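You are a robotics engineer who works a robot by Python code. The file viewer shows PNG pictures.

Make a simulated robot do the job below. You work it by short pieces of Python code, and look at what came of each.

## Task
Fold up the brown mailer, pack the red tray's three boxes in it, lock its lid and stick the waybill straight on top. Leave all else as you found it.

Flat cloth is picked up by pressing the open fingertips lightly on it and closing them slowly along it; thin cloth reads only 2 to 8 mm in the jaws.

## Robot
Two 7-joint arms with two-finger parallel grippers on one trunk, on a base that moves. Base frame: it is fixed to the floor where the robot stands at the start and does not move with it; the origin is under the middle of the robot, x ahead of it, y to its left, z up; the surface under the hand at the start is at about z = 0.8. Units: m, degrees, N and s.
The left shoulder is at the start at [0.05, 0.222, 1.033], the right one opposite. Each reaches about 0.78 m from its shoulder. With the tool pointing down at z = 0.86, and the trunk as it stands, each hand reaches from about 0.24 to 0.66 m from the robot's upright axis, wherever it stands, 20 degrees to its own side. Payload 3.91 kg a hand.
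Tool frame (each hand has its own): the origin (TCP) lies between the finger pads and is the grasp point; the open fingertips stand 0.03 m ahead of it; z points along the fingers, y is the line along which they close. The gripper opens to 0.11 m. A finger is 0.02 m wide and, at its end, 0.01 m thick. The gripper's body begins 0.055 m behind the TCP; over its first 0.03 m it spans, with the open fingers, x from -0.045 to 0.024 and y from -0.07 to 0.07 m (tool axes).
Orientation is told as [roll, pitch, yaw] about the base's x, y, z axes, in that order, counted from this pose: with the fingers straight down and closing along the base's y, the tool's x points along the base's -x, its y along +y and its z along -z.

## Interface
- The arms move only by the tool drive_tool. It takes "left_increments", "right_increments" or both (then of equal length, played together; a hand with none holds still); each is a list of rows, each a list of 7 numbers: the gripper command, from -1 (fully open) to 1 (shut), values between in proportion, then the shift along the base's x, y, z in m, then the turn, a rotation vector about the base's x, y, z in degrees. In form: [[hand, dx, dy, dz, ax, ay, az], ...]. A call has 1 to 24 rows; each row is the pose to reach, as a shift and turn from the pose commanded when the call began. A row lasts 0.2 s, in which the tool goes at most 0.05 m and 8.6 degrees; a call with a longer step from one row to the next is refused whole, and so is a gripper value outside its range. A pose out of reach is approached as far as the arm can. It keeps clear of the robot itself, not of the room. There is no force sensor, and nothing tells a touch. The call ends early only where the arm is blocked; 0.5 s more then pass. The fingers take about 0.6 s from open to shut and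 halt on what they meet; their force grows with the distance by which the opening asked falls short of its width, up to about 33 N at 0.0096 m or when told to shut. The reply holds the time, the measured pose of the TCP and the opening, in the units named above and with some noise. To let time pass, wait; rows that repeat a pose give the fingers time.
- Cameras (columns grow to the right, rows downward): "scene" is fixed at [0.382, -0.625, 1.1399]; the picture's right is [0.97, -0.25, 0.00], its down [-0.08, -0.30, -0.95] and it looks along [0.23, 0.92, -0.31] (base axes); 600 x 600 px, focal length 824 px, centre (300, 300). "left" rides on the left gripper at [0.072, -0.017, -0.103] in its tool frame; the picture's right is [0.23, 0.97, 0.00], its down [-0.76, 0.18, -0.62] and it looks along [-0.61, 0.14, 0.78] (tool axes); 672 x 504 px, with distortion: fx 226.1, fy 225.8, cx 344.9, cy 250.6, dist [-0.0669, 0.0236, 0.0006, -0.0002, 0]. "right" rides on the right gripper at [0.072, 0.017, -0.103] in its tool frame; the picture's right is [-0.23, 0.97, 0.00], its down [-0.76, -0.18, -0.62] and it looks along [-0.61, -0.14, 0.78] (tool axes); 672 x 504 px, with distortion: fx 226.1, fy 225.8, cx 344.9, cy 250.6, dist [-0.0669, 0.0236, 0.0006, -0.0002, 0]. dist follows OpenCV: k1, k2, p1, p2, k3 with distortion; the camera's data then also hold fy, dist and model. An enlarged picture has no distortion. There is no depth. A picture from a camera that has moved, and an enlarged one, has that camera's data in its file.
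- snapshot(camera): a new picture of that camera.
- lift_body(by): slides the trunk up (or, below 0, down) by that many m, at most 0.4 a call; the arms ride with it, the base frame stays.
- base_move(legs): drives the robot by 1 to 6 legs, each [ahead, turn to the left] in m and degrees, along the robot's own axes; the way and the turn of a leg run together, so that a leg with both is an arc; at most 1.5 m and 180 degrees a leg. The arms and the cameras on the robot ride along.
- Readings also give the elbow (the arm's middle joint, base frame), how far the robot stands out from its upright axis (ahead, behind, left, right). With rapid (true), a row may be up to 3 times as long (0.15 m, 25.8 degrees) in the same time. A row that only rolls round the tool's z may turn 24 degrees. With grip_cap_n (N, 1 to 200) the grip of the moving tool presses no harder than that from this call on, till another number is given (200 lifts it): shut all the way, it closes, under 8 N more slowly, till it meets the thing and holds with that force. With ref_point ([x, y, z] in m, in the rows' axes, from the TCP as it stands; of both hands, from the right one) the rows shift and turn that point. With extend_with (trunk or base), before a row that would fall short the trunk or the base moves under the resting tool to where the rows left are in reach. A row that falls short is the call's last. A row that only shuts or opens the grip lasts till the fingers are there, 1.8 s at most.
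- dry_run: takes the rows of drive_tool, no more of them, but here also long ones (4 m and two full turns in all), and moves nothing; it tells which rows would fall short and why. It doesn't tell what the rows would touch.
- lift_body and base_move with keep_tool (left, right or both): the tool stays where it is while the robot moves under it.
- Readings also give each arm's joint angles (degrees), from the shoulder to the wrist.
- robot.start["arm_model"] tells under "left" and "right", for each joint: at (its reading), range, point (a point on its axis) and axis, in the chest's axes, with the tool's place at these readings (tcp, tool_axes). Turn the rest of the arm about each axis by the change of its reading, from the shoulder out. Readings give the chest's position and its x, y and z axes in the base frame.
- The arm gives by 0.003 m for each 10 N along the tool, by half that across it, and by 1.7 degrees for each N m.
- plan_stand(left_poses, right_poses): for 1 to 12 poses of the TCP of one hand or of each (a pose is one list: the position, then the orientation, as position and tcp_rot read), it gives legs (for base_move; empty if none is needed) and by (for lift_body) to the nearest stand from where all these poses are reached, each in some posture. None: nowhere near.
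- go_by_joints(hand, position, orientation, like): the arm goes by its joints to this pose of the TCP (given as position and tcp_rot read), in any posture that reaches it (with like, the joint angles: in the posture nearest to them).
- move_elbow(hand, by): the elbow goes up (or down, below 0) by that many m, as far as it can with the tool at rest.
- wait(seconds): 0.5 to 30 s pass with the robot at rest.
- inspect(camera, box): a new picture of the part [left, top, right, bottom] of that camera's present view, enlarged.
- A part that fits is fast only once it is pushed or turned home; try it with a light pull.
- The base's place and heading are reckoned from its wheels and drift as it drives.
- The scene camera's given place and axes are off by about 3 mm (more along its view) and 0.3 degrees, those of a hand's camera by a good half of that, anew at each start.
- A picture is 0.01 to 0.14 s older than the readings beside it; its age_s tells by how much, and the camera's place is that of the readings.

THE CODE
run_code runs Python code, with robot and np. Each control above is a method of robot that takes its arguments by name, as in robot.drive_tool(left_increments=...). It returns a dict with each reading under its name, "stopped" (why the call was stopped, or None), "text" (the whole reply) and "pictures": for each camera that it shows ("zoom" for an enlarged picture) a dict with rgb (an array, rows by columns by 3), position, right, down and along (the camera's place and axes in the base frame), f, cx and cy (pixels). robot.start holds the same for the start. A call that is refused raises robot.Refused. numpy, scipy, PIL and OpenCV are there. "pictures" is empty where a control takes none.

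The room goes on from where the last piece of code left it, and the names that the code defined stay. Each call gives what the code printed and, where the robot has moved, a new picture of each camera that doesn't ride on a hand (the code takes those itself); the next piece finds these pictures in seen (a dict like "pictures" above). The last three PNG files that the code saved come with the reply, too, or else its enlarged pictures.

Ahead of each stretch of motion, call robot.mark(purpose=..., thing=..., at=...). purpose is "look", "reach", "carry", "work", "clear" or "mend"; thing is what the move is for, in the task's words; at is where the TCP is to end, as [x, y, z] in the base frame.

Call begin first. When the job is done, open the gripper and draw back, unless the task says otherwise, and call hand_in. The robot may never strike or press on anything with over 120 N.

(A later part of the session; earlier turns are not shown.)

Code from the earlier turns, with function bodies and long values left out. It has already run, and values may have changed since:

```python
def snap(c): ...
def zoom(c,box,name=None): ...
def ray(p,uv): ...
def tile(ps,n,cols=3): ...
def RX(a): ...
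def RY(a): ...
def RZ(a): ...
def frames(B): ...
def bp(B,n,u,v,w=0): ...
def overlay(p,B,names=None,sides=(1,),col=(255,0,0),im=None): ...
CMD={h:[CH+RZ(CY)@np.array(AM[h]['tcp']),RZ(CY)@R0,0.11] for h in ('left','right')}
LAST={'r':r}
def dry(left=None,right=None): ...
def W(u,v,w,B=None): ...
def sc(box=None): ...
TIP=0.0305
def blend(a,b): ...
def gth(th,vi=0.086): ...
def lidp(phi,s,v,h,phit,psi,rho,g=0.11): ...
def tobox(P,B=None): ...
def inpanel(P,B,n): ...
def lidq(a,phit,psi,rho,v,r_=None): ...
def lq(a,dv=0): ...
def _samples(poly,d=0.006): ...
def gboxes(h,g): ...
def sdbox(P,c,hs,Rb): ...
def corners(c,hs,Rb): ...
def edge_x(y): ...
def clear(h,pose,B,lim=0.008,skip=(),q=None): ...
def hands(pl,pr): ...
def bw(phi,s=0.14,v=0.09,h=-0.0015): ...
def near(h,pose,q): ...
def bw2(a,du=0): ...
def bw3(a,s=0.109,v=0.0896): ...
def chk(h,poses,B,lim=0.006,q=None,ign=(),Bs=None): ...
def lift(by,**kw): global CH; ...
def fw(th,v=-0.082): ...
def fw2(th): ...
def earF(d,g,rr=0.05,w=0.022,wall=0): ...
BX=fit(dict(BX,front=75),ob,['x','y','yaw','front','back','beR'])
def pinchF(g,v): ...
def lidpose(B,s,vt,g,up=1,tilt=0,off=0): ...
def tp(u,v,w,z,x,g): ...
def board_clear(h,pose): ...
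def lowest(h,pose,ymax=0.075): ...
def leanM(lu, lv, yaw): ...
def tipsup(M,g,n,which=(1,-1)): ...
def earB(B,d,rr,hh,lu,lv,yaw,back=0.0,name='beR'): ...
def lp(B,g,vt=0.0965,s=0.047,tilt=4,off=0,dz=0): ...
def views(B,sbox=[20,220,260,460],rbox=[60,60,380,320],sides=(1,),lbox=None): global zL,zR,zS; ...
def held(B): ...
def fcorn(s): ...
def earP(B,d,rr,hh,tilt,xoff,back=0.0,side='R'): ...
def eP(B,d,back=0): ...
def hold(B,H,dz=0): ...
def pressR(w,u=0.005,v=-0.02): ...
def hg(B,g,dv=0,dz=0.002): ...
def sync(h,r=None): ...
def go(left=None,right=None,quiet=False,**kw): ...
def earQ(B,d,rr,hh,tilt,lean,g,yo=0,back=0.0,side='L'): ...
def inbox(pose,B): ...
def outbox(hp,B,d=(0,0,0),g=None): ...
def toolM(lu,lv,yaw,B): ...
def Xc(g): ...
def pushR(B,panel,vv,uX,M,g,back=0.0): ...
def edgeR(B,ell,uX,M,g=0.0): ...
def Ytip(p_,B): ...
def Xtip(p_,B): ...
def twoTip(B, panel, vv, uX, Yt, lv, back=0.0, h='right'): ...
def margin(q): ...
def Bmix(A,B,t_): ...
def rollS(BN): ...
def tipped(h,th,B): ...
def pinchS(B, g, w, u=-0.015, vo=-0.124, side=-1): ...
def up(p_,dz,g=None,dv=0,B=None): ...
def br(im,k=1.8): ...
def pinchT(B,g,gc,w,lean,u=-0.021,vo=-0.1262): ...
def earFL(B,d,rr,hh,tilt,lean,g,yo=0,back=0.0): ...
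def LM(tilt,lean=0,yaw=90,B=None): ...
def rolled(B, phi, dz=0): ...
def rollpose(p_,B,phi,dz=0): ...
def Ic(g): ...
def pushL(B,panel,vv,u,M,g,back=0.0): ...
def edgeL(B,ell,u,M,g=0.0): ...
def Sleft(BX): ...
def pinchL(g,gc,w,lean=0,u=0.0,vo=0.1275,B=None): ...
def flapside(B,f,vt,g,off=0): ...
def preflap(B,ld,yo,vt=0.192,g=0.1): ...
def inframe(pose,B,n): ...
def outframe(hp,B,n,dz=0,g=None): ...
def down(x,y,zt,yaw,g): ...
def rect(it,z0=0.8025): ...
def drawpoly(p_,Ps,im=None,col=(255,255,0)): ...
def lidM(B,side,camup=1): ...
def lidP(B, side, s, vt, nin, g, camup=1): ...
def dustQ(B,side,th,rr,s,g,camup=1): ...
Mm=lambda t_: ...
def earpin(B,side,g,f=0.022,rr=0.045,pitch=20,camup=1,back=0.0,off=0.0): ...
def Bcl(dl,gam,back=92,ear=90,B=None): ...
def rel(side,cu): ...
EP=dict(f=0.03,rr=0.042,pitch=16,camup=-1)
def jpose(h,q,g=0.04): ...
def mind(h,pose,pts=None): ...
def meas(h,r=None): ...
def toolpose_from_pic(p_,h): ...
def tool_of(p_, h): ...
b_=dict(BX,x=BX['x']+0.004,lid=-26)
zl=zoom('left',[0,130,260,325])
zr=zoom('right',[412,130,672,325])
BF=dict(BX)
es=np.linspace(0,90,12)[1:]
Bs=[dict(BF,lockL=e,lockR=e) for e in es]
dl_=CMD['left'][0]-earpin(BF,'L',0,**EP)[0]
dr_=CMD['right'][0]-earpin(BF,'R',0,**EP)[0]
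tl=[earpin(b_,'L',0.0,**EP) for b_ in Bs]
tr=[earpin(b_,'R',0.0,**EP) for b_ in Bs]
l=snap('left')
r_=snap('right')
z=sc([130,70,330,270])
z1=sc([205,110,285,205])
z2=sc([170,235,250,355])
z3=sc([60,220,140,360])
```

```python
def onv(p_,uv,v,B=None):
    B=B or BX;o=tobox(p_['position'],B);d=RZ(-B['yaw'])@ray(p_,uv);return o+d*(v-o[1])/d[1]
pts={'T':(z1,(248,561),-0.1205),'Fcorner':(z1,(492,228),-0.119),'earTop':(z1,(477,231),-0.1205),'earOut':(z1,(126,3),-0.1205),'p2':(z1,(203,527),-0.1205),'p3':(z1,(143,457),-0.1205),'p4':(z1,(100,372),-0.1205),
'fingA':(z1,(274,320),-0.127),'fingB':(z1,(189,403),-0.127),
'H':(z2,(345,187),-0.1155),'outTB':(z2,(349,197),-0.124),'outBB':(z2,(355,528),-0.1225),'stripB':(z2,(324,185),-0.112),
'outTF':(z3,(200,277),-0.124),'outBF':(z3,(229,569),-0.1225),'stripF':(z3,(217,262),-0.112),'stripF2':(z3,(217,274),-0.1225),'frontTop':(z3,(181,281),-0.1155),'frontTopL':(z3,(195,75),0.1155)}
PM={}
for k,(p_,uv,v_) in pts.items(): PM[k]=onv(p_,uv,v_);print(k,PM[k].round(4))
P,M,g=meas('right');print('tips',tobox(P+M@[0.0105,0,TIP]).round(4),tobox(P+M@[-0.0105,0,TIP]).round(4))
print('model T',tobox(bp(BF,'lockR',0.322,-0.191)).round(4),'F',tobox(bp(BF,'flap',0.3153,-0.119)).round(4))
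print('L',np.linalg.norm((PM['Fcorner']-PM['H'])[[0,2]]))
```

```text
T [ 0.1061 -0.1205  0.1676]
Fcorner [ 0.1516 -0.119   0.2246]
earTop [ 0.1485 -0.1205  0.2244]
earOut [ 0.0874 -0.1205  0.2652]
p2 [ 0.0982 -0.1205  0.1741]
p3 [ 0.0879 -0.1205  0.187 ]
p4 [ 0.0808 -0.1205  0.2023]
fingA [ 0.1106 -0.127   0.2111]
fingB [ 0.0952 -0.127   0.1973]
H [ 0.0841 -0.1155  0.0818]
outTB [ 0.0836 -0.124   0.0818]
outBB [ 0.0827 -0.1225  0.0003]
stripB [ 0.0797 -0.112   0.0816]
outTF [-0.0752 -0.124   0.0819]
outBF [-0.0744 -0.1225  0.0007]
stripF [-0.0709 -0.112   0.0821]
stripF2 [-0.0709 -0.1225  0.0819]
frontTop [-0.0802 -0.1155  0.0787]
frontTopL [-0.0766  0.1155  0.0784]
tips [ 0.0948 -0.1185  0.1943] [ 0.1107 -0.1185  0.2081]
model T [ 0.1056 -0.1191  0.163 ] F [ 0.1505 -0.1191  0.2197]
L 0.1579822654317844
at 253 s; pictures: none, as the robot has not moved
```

```python
B0=dict(BX)       # fixed reference for (u,v,w)
F0=np.array([0.1516,0,0.2216]);E0=33.0
def fframe(F,eps): return RZ(B0['yaw'])@RY(eps),W(*F,B0)     # x axis: -flap direction, z: flap's outer normal
Rf,tf=fframe(F0,E0);print(Rf[:,0],frames(BF)['flap'][0][:,0])
HH={h:(Rf.T@(CMD[h][0]-tf),Rf.T@CMD[h][1]) for h in CMD};print(HH)
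def held(F,eps,dv=(0,0),g=0.0):
    Rf,tf=fframe(np.array(F,float),eps)
    return [(tf+Rf@(HH[h][0]+[0,d_,0]),Rf@HH[h][1],g) for h,d_ in zip(('left','right'),dv)]
def Farc(dl,Hu=0.0827,Hw=0.0805,L=0.1572): return np.array([Hu-L*np.cos(np.radians(dl)),0,Hw+L*np.sin(np.radians(dl))])
def Tof(F,eps):
    e=np.radians(eps);return np.array(F)+0.0062*np.array([-np.cos(e),0,np.sin(e)])+0.0727*np.array([-np.sin(e),0,-np.cos(e)])
def Bheld(F,eps,dl):
    b_=Bcl(dl,dl-eps,89,90,B0);d_=W(*F,B0)-bp(b_,'flap',0.3153,0);b_['x']+=d_[0];return b_
dls=np.r_[np.linspace(116,58,8)[1:]]
eps_of=lambda dl: np.interp(dl,[7,22,34,58,90,116],[-18,3,10,18,27,33])
prs=[held(Farc(d_),eps_of(d_)) for d_ in dls]
tl=[x[0] for x in prs];tr=[x[1] for x in prs];print(Farc(116))
dls2=np.linspace(58,7,9)[1:];prs2=[held(Farc(d_),eps_of(d_)) for d_ in dls2]
Bs=[Bheld(Farc(d_),eps_of(d_),d_) for d_ in np.r_[dls,dls2]]
for h,i in (('left',0),('right',1)):
    q=np.array(LAST['r'][h+'_joint angles'])
    for x,b_,d_ in zip(prs+prs2,Bs,np.r_[dls,dls2]):
        q=near(h,x[i],q);print(h,round(d_),q.round(0),[c_ for c_ in clear(h,x[i],b_,0.004,q=q) if not c_[1].startswith('lock')])
dry(left=tl+[x[0] for x in prs2],right=tr+[x[1] for x in prs2])
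```

```text
[ 0.8386 -0.0117 -0.5446] [-0.8386  0.0117  0.5446]
{'left': (array([-0.0593,  0.1189, -0.0358]), array([[-0.2756,  0.    ,  0.9613],
       [ 0.    ,  1.    ,  0.    ],
       [-0.9613,  0.    , -0.2756]])), 'right': (array([-0.0593, -0.1191, -0.0358]), array([[-0.2756, -0.    ,  0.9613],
       [-0.    ,  1.    , -0.    ],
       [-0.9613, -0.    , -0.2756]]))}
[0.1516 0.     0.2218]
left 108 [ 72.  10. -42.  72.  26. -89.  35.] [('f-tip', 'dustL', 3), ('f-mid', 'dustL', 0)]
left 99 [ 70.  12. -42.  81.  25. -92.  38.] [('f-tip', 'dustL', 3), ('f-mid', 'dustL', 1)]
left 91 [ 67.  14. -42.  89.  24. -95.  40.] [('f-tip', 'dustL', 3)]
left 83 [ 63.  16. -42.  97.  21. -96.  43.] [('f-tip', 'dustL', 3)]
left 75 [ 60.  18. -43. 104.  19. -98.  45.] []
left 66 [ 55.  19. -43. 111.  15. -98.  47.] []
left 58 [ 51.  20. -44. 116.  11. -98.  48.] []
left 52 [ 47.  21. -45. 120.   7. -97.  49.] []
left 45 [ 42.  22. -46. 123.   2. -95.  50.] []
left 39 [ 38.  23. -47. 126.  -3. -93.  50.] []
left 32 [ 33.  24. -48. 127. -10. -89.  52.] []
left 26 [ 27.  24. -49. 127. -17. -83.  53.] []
left 20 [ 24.  28. -54. 125. -27. -76.  62.] []
left 13 [ 21.  30. -59. 119. -43. -68.  75.] []
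left 7 [ 21.  30. -65. 109. -60. -64.  90.] []
right 108 [ 88.  25. -73.  75.  52. -76.  48.] [('f+tip', 'dustR', 3), ('f+mid', 'dustR', 0)]
right 99 [ 87.  29. -72.  83.  50. -78.  52.] [('f+tip', 'dustR', 3), ('f+mid', 'dustR', 1)]
right 91 [ 86.  32. -72.  91.  48. -80.  56.] [('f+tip', 'dustR', 4)]
right 83 [ 84.  35. -71.  99.  44. -81.  61.] [('f+tip', 'dustR', 4)]
right 75 [ 81.  37. -71. 107.  40. -83.  64.] []
right 66 [ 78.  40. -71. 113.  36. -84.  68.] []
right 58 [ 75.  41. -71. 119.  30. -85.  71.] []
right 52 [ 71.  42. -72. 123.  25. -86.  73.] []
right 45 [ 68.  43. -72. 126.  19. -86.  75.] []
right 39 [ 63.  44. -73. 129.  12. -86.  77.] []
right 32 [ 59.  44. -75. 130.   5. -85.  79.] []
right 26 [ 53.  45. -76. 130.  -5. -84.  81.] []
right 20 [ 46.  44. -77. 128. -19. -80.  84.] []
right 13 [ 45.  44. -85. 121. -36. -78.  94.] []
right 7 [ 44.  41. -92. 112. -50. -79. 105.] []
dry 15 every row is in reach
at 253 s; pictures: scene
```

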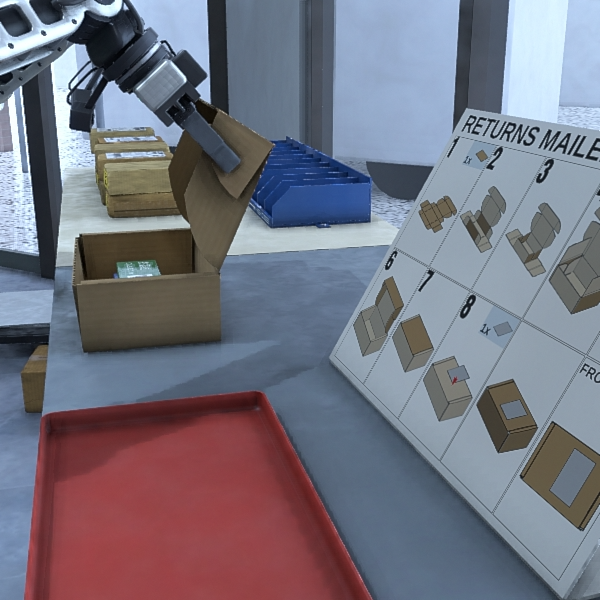

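```python
dls=np.linspace(116,58,10)[1:]
def Fd(d_): return Farc(d_)-[0,0,0.0016*np.exp(-((d_-88)/20)**2)]
prs=[held(Fd(d_),eps_of(d_)) for d_ in dls]
robot.mark(purpose='work',thing='mailer lid',at=[float(x) for x in prs[-1][0][0]])
r=go(left=[x[0] for x in prs],right=[x[1] for x in prs])
l=snap('left'); r_=snap('right');z=sc([30,90,290,370])
b_=Bheld(Fd(58),18,58)
tile([br(l,1.5),br(r_,1.5)],'w.png',2)
tile([overlay(z,b_,names=['lockR','flap','lid','outR']),br(z,1.4)],'s.png',2)
```

```text
NOTE ["left joints allow a turn about the tool's z of: [300.0, -160.0]", "right joints allow a turn about the tool's z of: [170.0, -290.0]"]
t 255.7 stopped: None
  left [0.3824 0.505  1.0049] [-0.5, -57.2, -1.0] gap 0.0021 dP mm [-2.4  0.1  7.5] dR [-0.3 -1.2 -0.6] q [ 55  24 -48 117  14 -96  53]
  right [0.3793 0.2672 1.0049] [-0.2, -57.5, -0.7] gap 0.0022 dP mm [-2.2  0.3  7.5] dR [-0.1 -1.5 -0.1] q [ 79  42 -76 120  30 -84  75]
  chest [-0.1461, 0.4117, 1.0983]
at 256 s; pictures: scene, w.png, s.png
```

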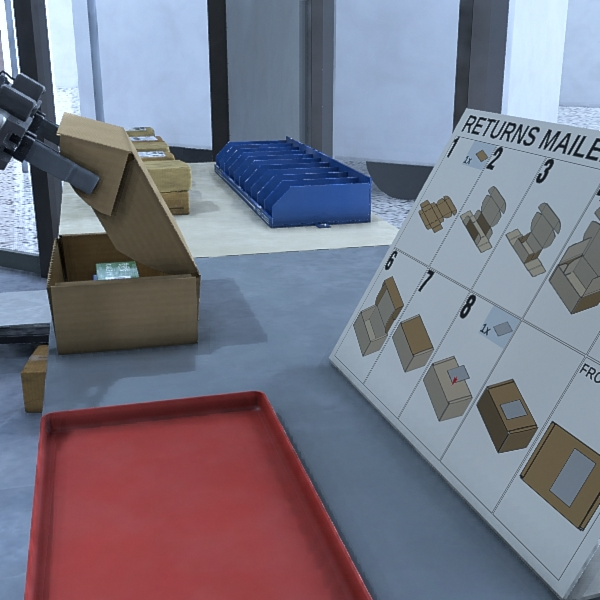

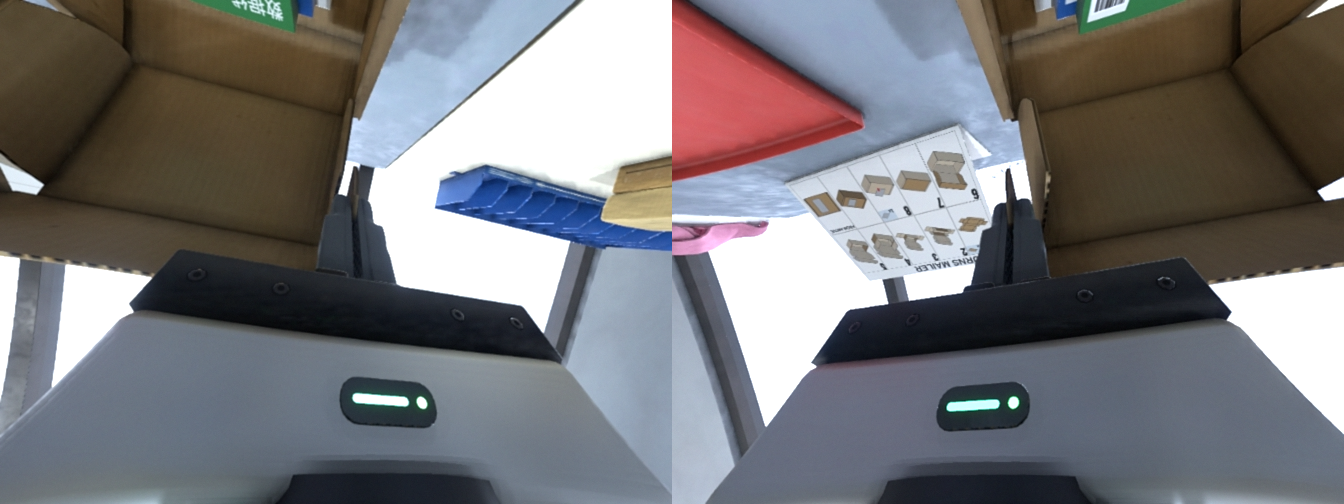

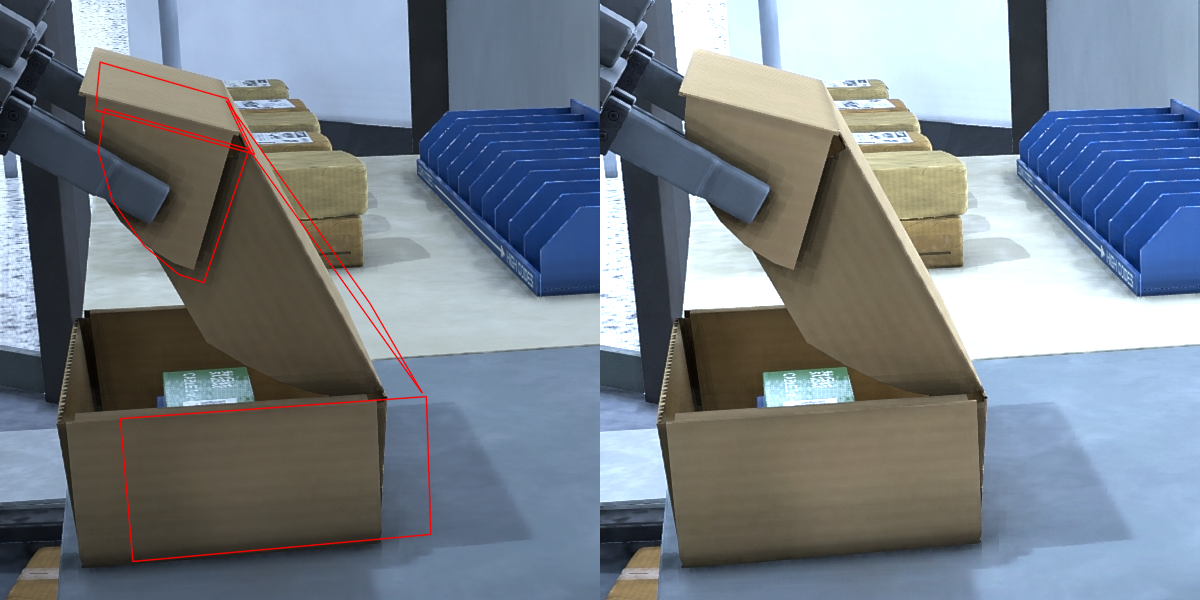

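```python
z1=sc([45,105,155,225]);z2=sc([150,235,230,355]);z3=sc([30,225,110,365])
tile([br(z1,1.4),br(z2,1.6),br(z3,1.6)],'w.png',3)
zl=zoom('left',[290,20,420,200]);zr=zoom('right',[280,20,410,200]);tile([br(zl,1.6),br(zr,1.6)],'s.png',2)
```

```text
at 256 s; pictures: w.png, s.png
```

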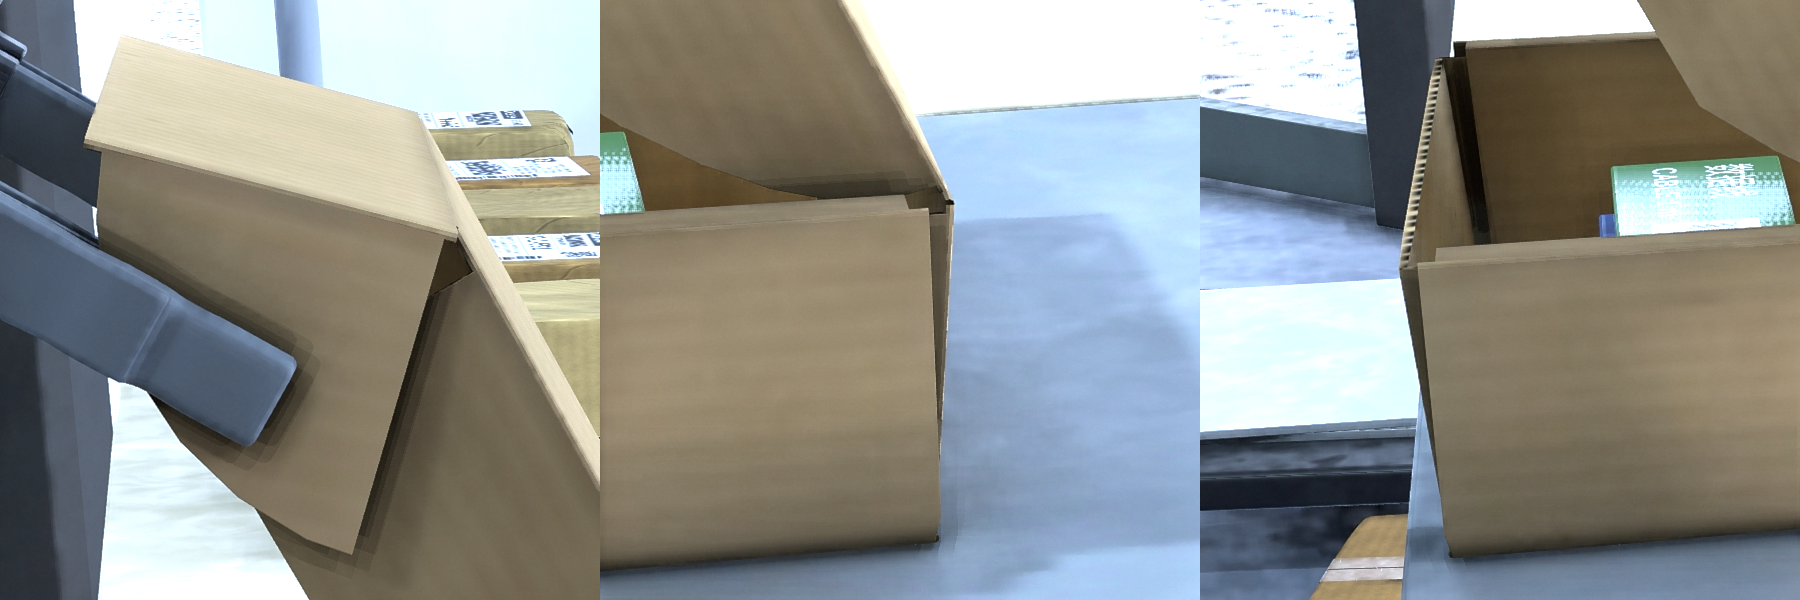

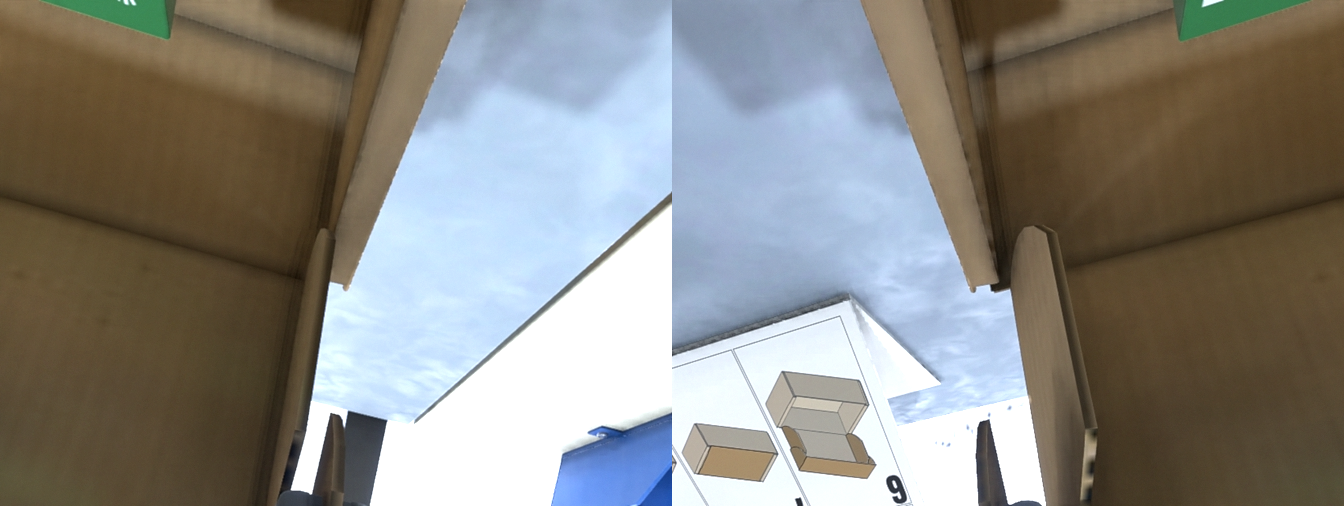

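```python
pts={'T':(z1,(352,554),-0.1205),'Fcorner':(z1,(458,236),-0.119),'FcornerL':(z1,(418,114),0.119),'earOut':(z1,(101,152),-0.1205),'earTop':(z1,(444,240),-0.1205),
'fingA':(z1,(300,362),-0.127),'fingB':(z1,(249,450),-0.127),
'H':(z2,(350,202),-0.1155),'outTB':(z2,(329,209),-0.124),'outBB':(z2,(338,540),-0.1225),
'outTF':(z3,(218,265),-0.124),'outBF':(z3,(250,556),-0.1225),'frontTop':(z3,(199,269),-0.1155),'frontTopL':(z3,(236,60),0.1155)}
for k,(p_,uv,v_) in pts.items(): PM[k]=onv(p_,uv,v_,B0);print(k,PM[k].round(4))
P,M,g=meas('right');print('tips',tobox(P+M@[0.0105,0,TIP],B0).round(4),tobox(P+M@[-0.0105,0,TIP],B0).round(4))
print('cmd F',Fd(58),'L',np.linalg.norm((PM['Fcorner']-PM['H'])[[0,2]]))
def Fmeas(h):
    P,M,g=meas(h);Rf=M@HH[h][1].T;tf=P-Rf@HH[h][0];x_=RZ(-B0['yaw'])@Rf[:,0]
    return tobox(tf,B0).round(4),round(np.degrees(np.arctan2(-x_[2],x_[0])),1)
print(Fmeas('left'),Fmeas('right'),'edge u',edge_x(0.385)-B0['x'])
```

```text
T [-0.0336 -0.1205  0.1559]
Fcorner [-0.0065 -0.119   0.2235]
FcornerL [-0.0023  0.119   0.2237]
earOut [-0.0785 -0.1205  0.2437]
earTop [-0.0096 -0.1205  0.223 ]
fingA [-0.0415 -0.127   0.1993]
fingB [-0.0535 -0.127   0.181 ]
H [ 0.062  -0.1155  0.0798]
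outTB [ 0.056 -0.124  0.081]
outBB [ 0.0551 -0.1225 -0.0001]
outTF [-0.1025 -0.124   0.0815]
outBF [-0.1018 -0.1225  0.0011]
frontTop [-0.1077 -0.1155  0.0783]
frontTopL [-0.1036  0.1155  0.078 ]
tips [-0.0501 -0.1189  0.1802] [-0.0388 -0.1188  0.1979]
cmd F [-0.0006  0.      0.2136] L 0.1591678568739396
(array([-0.0046, -0.0006,  0.2231]), np.float64(16.8)) (array([-0.0031,  0.0002,  0.2227]), np.float64(16.5)) edge u -0.11254296328108232
at 256 s; pictures: none, as the robot has not moved
```

```python
dls=[59,53,47,41,37,33];Hus=[0.0605,0.059,0.057,0.055,0.054,0.053]
Fs=[Farc(d_,hu,0.0808,0.158) for d_,hu in zip(dls,Hus)];eps=[17,15.5,14,12,11,10]
prs=[held(F_,e_) for F_,e_ in zip(Fs,eps)]
print([Tof(F_,e_).round(4).tolist() for F_,e_ in zip(Fs,eps)])
robot.mark(purpose='work',thing='mailer lid',at=[float(x) for x in prs[-1][0][0]])
r=go(left=[x[0] for x in prs],right=[x[1] for x in prs])
print(Fmeas('left'),Fmeas('right'),Fs[-1])
l=snap('left'); r_=snap('right');z=sc([0,150,220,370])
tile([br(l,1.5),br(r_,1.5)],'w.png',2)
tile([br(z,1.4)],'s.png',1)
```

```text
[[-0.0481, 0.0, 0.1485], [-0.0615, 0.0, 0.1386], [-0.0744, 0.0, 0.1273], [-0.0854, 0.0, 0.1146], [-0.0921, 0.0, 0.1057], [-0.0982, 0.0, 0.0963]]
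NOTE ["left joints allow a turn about the tool's z of: [320.0, -120.0]", "right joints allow a turn about the tool's z of: [160.0, -310.0]"]
t 257.4 stopped: None
  left [0.3082 0.5051 0.9434] [-0.4, -64.2, -0.8] gap 0.0021 dP mm [-0.5 -0.8  2. ] dR [-0.2 -0.2 -0.4] q [ 41  31 -59 133  -5 -95  63]
  right [0.3059 0.2687 0.9437] [0.0, -64.4, -1.1] gap 0.0022 dP mm [0.5 0.7 2.3] dR [-0.  -0.4 -0.3] q [ 67  46 -84 136   6 -90  86]
  chest [-0.1451, 0.4104, 1.1001]
(array([-0.0809, -0.0012,  0.1694]), np.float64(9.8)) (array([-0.0786,  0.0004,  0.1696]), np.float64(9.6)) [-0.0795  0.      0.1669]
at 257 s; pictures: scene, w.png, s.png
```

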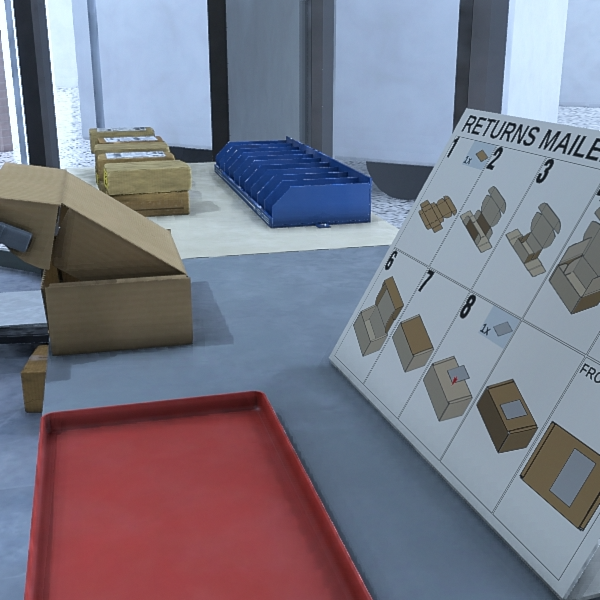

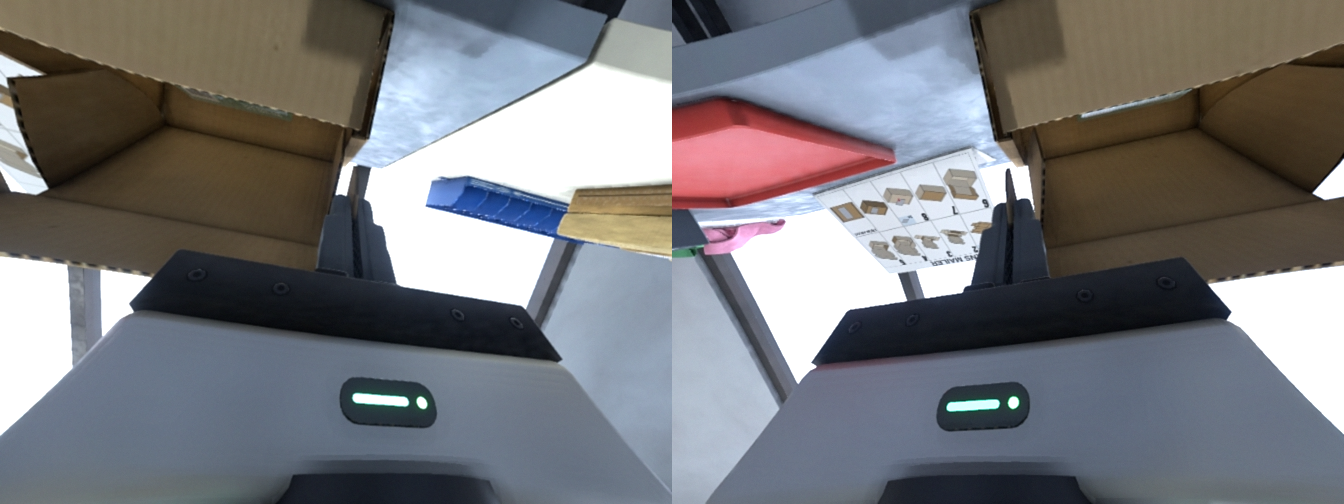

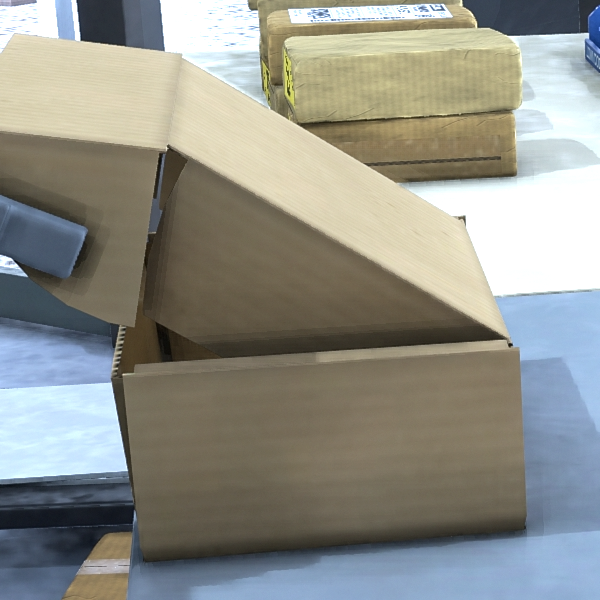

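```python
zl=zoom('left',[305,95,417,179]);zr=zoom('right',[275,100,387,184])
zl2=zoom('left',[300,0,450,190]);zr2=zoom('right',[240,0,390,190])
tile([br(zl,1.8),br(zr,1.8),br(zl2,1.8),br(zr2,1.8)],'w.png',2)
z3=sc([10,230,110,330]);z2=sc([150,235,230,355]);tile([br(z3,1.6),br(z2,1.6)],'s.png',2)
```

```text
at 257 s; pictures: w.png, s.png
```

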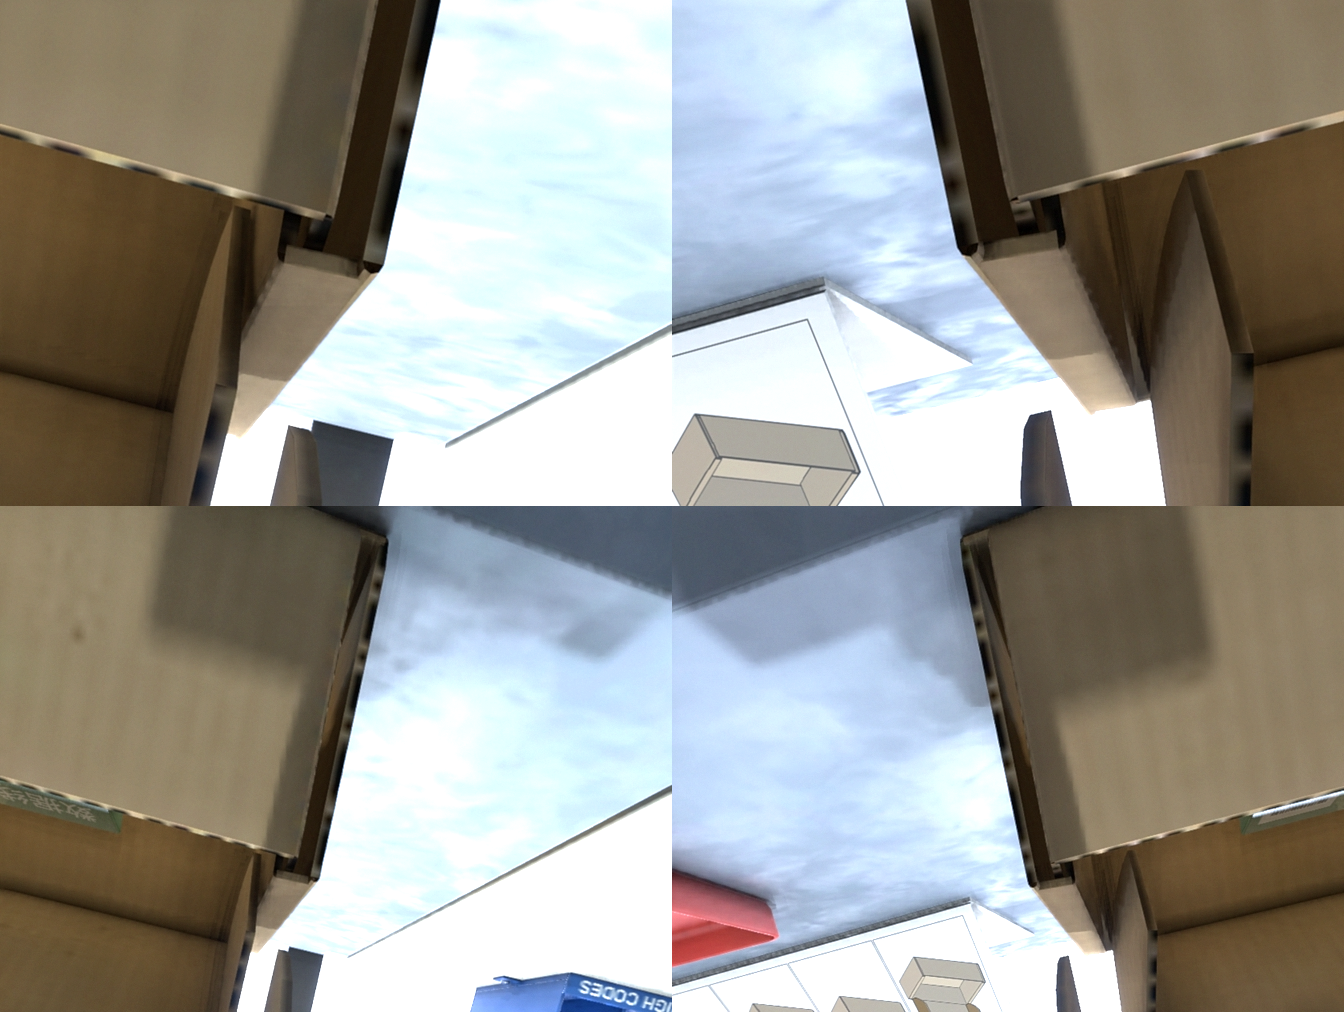

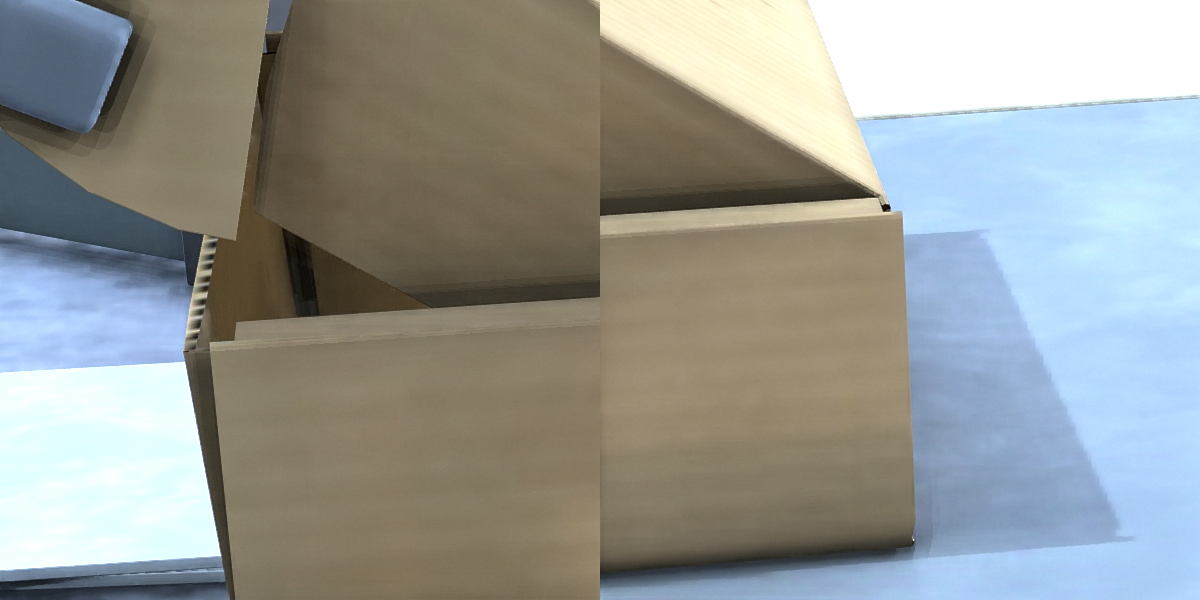

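```python
def onu(p_,uv,u,B=None):
    B=B or B0;o=tobox(p_['position'],B);d=RZ(-B['yaw'])@ray(p_,uv);return o+d*(u-o[0])/d[0]
for k,(p_,uv,v_) in {'T':(z3,(236,240),-0.1205),'outTF':(z3,(210,343),-0.124),'stripF':(z3,(236,323),-0.112),'stripF2':(z3,(235,341),-0.1225),'frontTop':(z3,(183,351),-0.1155),'H':(z2,(287,203),-0.1155),'outTB':(z2,(302,212),-0.124),'outBB':(z2,(314,545),-0.1225)}.items(): PM[k]=onv(p_,uv,v_,B0);print(k,PM[k].round(4))
uT,uW,uF=PM['T'][0],PM['outTF'][0],PM['frontTop'][0]
print(zl['f'],tobox(zl['position'],B0),tobox(zr['position'],B0))
for nm,zz,ft in (('L',zl,{'Tin':((289,425),uT),'Tout':((312,431),uT),'wallin':((365,255),uW),'wallout':((387,258),uW),'wallin_lo':((416,0),uW),'wallout_lo':((440,0),uW),'front':((331,217),uF),'front_lo':((380,0),uF+0.002),'stripin':((284,245),uW+0.004),'stripout':((363,262),uW+0.004)}),
                 ('R',zr,{'Tin':((379,411),uT),'Tout':((357,415),uT),'wallin':((304,243),uW),'wallout':((283,247),uW),'wallin_lo':((257,0),uW),'wallout_lo':((234,0),uW),'front':((338,199),uF),'front_lo':((295,0),uF+0.002),'stripin':((386,229),uW+0.004),'stripout':((305,246),uW+0.004)})):
    for k,(uv,u_) in ft.items(): print(nm,k,onu(zz,uv,u_).round(4))
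```

```text
T [-0.1025 -0.1205  0.0997]
outTF [-0.1086 -0.124   0.0816]
stripF [-0.1044 -0.112   0.0815]
stripF2 [-0.1044 -0.1225  0.0812]
frontTop [-0.114  -0.1155  0.0779]
H [ 0.0475 -0.1155  0.0807]
outTB [ 0.0499 -0.124   0.0808]
outBB [ 0.0495 -0.1225 -0.0008]
1283.6 [-0.2702  0.1003  0.1238] [-0.2696 -0.1006  0.1253]
L Tin [-0.1025  0.1167  0.0972]
L Tout [-0.1025  0.1197  0.0972]
L wallin [-0.1086  0.1208  0.0779]
L wallout [-0.1086  0.1234  0.0776]
L wallin_lo [-0.1086  0.1203  0.051 ]
L wallout_lo [-0.1086  0.123   0.0503]
L front [-0.114   0.1154  0.0765]
L front_lo [-0.112   0.116   0.0535]
L stripin [-0.1046  0.1115  0.078 ]
L stripout [-0.1046  0.1212  0.0776]
R Tin [-0.1025 -0.1182  0.1017]
R Tout [-0.1025 -0.121   0.1016]
R wallin [-0.1086 -0.1222  0.0827]
R wallout [-0.1086 -0.1247  0.0825]
R wallin_lo [-0.1086 -0.1217  0.0572]
R wallout_lo [-0.1086 -0.1243  0.0565]
R front [-0.114  -0.1167  0.0806]
R front_lo [-0.112  -0.1172  0.0596]
R stripin [-0.1046 -0.1128  0.0824]
R stripout [-0.1046 -0.1227  0.082 ]
at 257 s; pictures: none, as the robot has not moved
```

```python
from scipy.optimize import brentq
Hs=np.array([0.0462,0.0807]);Ls=0.1585;OFF=np.array([0.0047,0,-0.0035])
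def Fsc(dl): return Farc(dl,Hs[0],Hs[1],Ls)
def edge_u(dl,eps,w=0.0816):
    F=Fsc(dl);e=np.radians(eps);T=Tof(F,eps);A=F+0.003*np.array([-np.cos(e),0,np.sin(e)])
    w=max(w,T[2]);t_=(w-A[2])/(T[2]-A[2]);return A[0]+t_*(T[0]-A[0])
def eps_for(dl,ulim=-0.1066): return brentq(lambda e:edge_u(dl,e)-ulim,-80,30)
for d_ in (30,28,27,26,24,22,20,17,14,11,8,6,4,2):
    e=eps_for(d_);print(d_,round(e,1),'gamma',round(d_-e,1),'T',Tof(Fsc(d_),e).round(4),'F',Fsc(d_).round(4),[c_ for c_ in clear('right',held(Fsc(d_),e)[1],dict(Bcl(d_,d_-e,92,90,B0),x=B0['x']-0.029),0.004) if not c_[1].startswith('lock')])
d_=28;e=eps_for(d_)
DV=[0.0004,-0.0003]
prs=[held(Fsc(31)+OFF,(9.7+e)/2+0.3,DV),held(Fsc(d_)+OFF,e+0.3,DV)]
dry(left=[x[0] for x in prs],right=[x[1] for x in prs])
```

```text
30 7.4 gamma 22.6 T [-0.1066  0.      0.0887] F [-0.0911  0.      0.1599] []
28 5.3 gamma 22.7 T [-0.1066  0.      0.0833] F [-0.0937  0.      0.1551] []
27 4.3 gamma 22.7 T [-0.1067  0.      0.0806] F [-0.095   0.      0.1527] []
26 3.6 gamma 22.4 T [-0.107  0.     0.078] F [-0.0963  0.      0.1502] []
24 2.0 gamma 22.0 T [-0.1073  0.      0.0727] F [-0.0986  0.      0.1452] []
22 0.3 gamma 21.7 T [-0.1073  0.      0.0674] F [-0.1008  0.      0.1401] []
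20 -1.6 gamma 21.6 T [-0.1069  0.      0.0621] F [-0.1027  0.      0.1349] []
17 -4.8 gamma 21.8 T [-0.1055  0.      0.0541] F [-0.1054  0.      0.127 ] []
14 -8.6 gamma 22.6 T [-0.1028  0.      0.0462] F [-0.1076  0.      0.119 ] []
11 -13.8 gamma 24.8 T [-0.0981  0.      0.0389] F [-0.1094  0.      0.1109] []
8 -21.6 gamma 29.6 T [-0.0897  0.      0.0329] F [-0.1108  0.      0.1028] []
6 -30.2 gamma 36.2 T [-0.0802  0.      0.0313] F [-0.1114  0.      0.0973] [('f+tip', 'front', 1), ('f+tip', 'feR', 1), ('f-tip', 'front', 3), ('f-tip', 'feR', 3), ('f-tip', 'outR', 3)]
4 -45.3 gamma 49.3 T [-0.0646  0.      0.0362] F [-0.1119  0.      0.0918] [('f+tip', 'front', -5), ('f+tip', 'feR', -5), ('f+tip', 'outR', 2), ('f+tip', 'inR', -4), ('f-tip', 'front', 2), ('f-tip', 'feR', 2), ('f-tip', 'outR', -5)]
2 -77.3 gamma 79.3 T [-0.0426  0.      0.0642] F [-0.1122  0.      0.0862] [('f+tip', 'feR', -5), ('f+tip', 'dustR', 3), ('f+tip', 'outR', 2), ('f+tip', 'inR', -4), ('f+mid', 'base', -8), ('f+mid', 'front', -8), ('f+mid', 'feR', -5), ('f+mid', 'dustR', 0), ('f+mid', 'outR', 2), ('f+mid', 'inR', -8), ('f+mid', 'table', -20), ('f+root', 'table', -35), ('f-tip', 'feR', 2), ('f-tip', 'outR', -5), ('f-mid', 'base', -5), ('f-mid', 'front', 2), ('f-mid', 'feR', 2), ('f-mid', 'outR', -5), ('f-mid', 'table', -20), ('f-root', 'table', -35), ('body', 'table', -61), ('neck', 'table', -88), ('cam', 'table', -140), ('brk', 'table', -136)]
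dry 2 every row is in reach
at 257 s; pictures: scene
```

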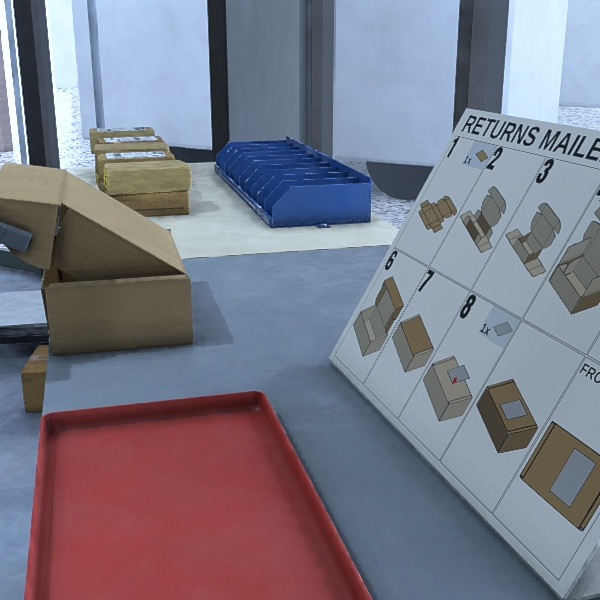

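```python
robot.mark(purpose='work',thing='mailer lock ears',at=[float(x) for x in prs[-1][0][0]])
r=go(left=[x[0] for x in prs],right=[x[1] for x in prs])
print(Fmeas('left'),Fmeas('right'),Fsc(28)+OFF)
def slots(n=''):
    zl=zoom('left',[312,120,404,189]);zr=zoom('right',[288,122,380,191]);z3=sc([10,230,110,330]);z2=sc([150,235,230,355])
    tile([br(zl,2),br(zr,2)],'w.png',2);tile([br(z3,1.6),br(z2,1.6)],'s.png',2);return zl,zr,z3,z2
zl,zr,z3,z2=slots()
```

```text
NOTE ["left joints allow a turn about the tool's z of: [320.0, -130.0]", "right joints allow a turn about the tool's z of: [150.0, -310.0]"]
t 258.2 stopped: None
  left [0.3005 0.5043 0.9219] [0.1, -68.7, -1.4] gap 0.0021 dP mm [-0.8 -2.1  0.7] dR [ 0.  -0.3 -0.5] q [ 37  33 -64 133 -15 -90  67]
  right [0.2981 0.269  0.9224] [-0.7, -68.9, -0.6] gap 0.0022 dP mm [0.1 1.2 1.2] dR [-0.3 -0.5 -0.5] q [ 64  46 -90 136  -5 -90  90]
  chest [-0.1438, 0.4111, 1.0971]
(array([-0.091 , -0.0023,  0.1525]), np.float64(5.3)) (array([-0.0883,  0.0006,  0.1528]), np.float64(5.1)) [-0.089   0.      0.1516]
at 258 s; pictures: scene, w.png, s.png
```

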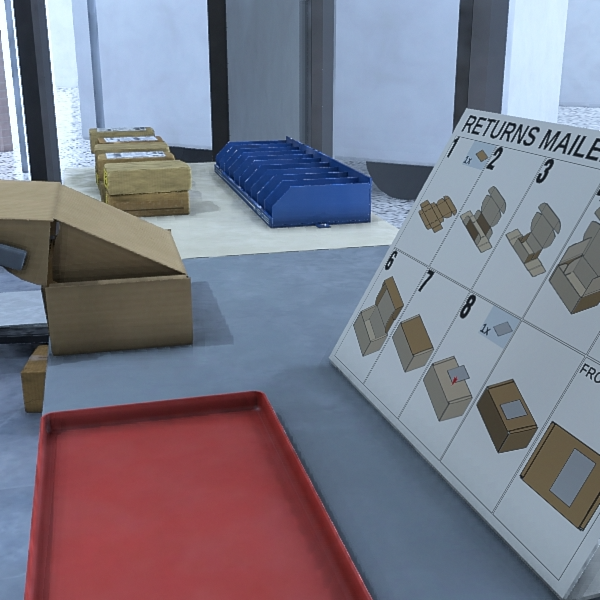

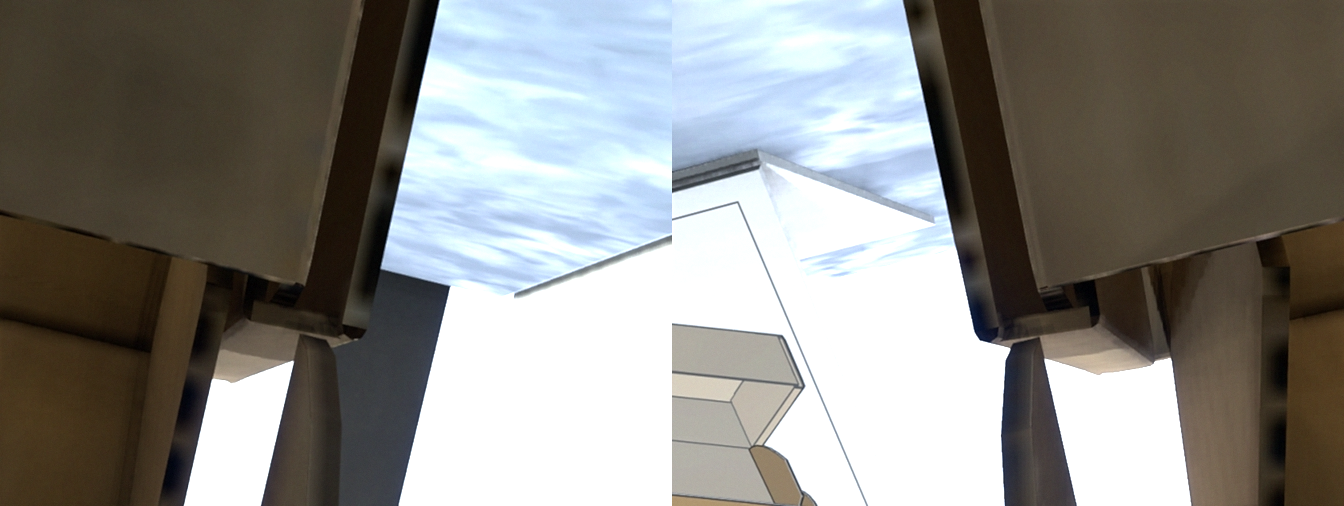

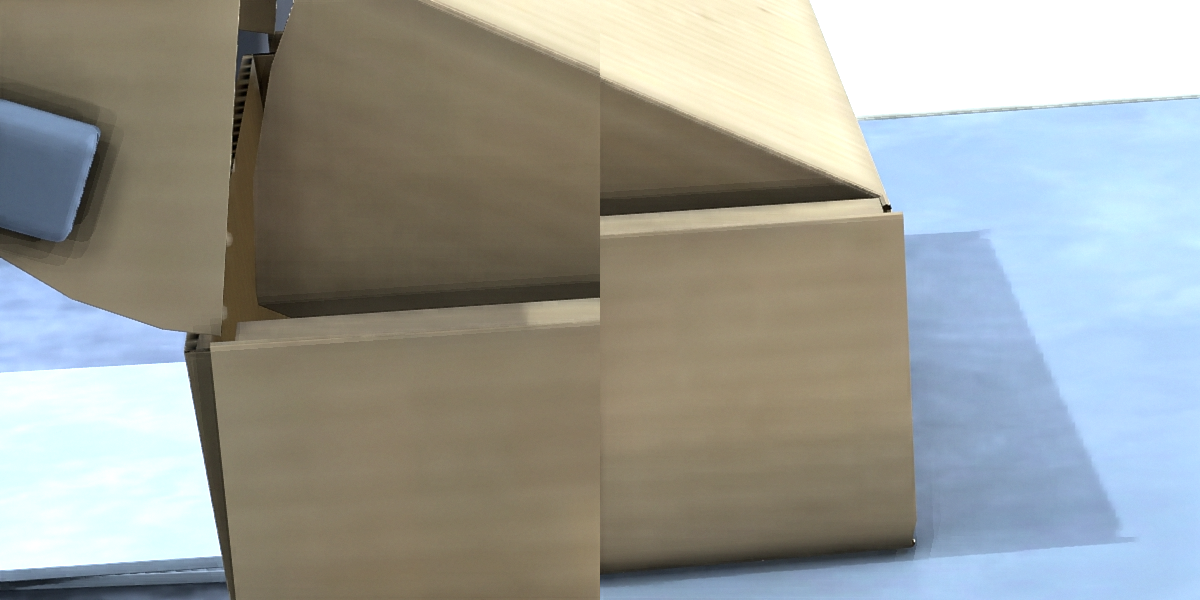

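```python
def held2(F,eps,de=(0,0),g=0.0):
    # de: extra opening (degrees outward) of each ear about its crease
    Rf,tf=fframe(np.array(F,float),eps);out=[]
    for h,sg,d_,dv in zip(('left','right'),(1,-1),de,DV):
        Q=RX(sg*d_);c_=np.array([0,sg*0.119,0])
        out.append((tf+Rf@(c_+Q@(HH[h][0]+[0,dv,0]-c_)),Rf@Q@HH[h][1],g))
    return out
print(held2([0,0,0],0,(1,1))[0][0]-held2([0,0,0],0)[0][0])
DE=(0.4,0.0);OFF=np.array([0.0047,0,-0.003])
prs=[held2(Fsc(d_)+OFF,eps_for(d_)+0.3,DE) for d_ in (26,24)]
r=go(left=[x[0] for x in prs],right=[x[1] for x in prs])
print(Fmeas('left'),Fmeas('right'),Fsc(24)+OFF)
zl,zr,z3,z2=slots()
```

```text
[0.     0.0006 0.    ]
NOTE ["left joints allow a turn about the tool's z of: [320.0, -140.0]", "right joints allow a turn about the tool's z of: [150.0, -310.0]"]
t 259.1 stopped: None
  left [0.2979 0.5056 0.9097] [2.0, -72.0, -3.1] gap 0.0021 dP mm [-0.4 -1.1  1.4] dR [ 0.2 -0.3 -0.4] q [ 35  34 -66 132 -22 -87  69]
  right [0.295  0.2674 0.9083] [-0.1, -72.2, -1.1] gap 0.0021 dP mm [ 0.  -0.4  0. ] dR [-0.  -0.5 -0.4] q [ 61  46 -93 135 -13 -89  92]
  chest [-0.1437, 0.411, 1.0971]
(array([-0.0953, -0.0013,  0.1426]), np.float64(2.0)) (array([-0.0933, -0.0011,  0.1426]), np.float64(1.8)) [-0.0939  0.      0.1422]
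at 259 s; pictures: scene, w.png, s.png
```

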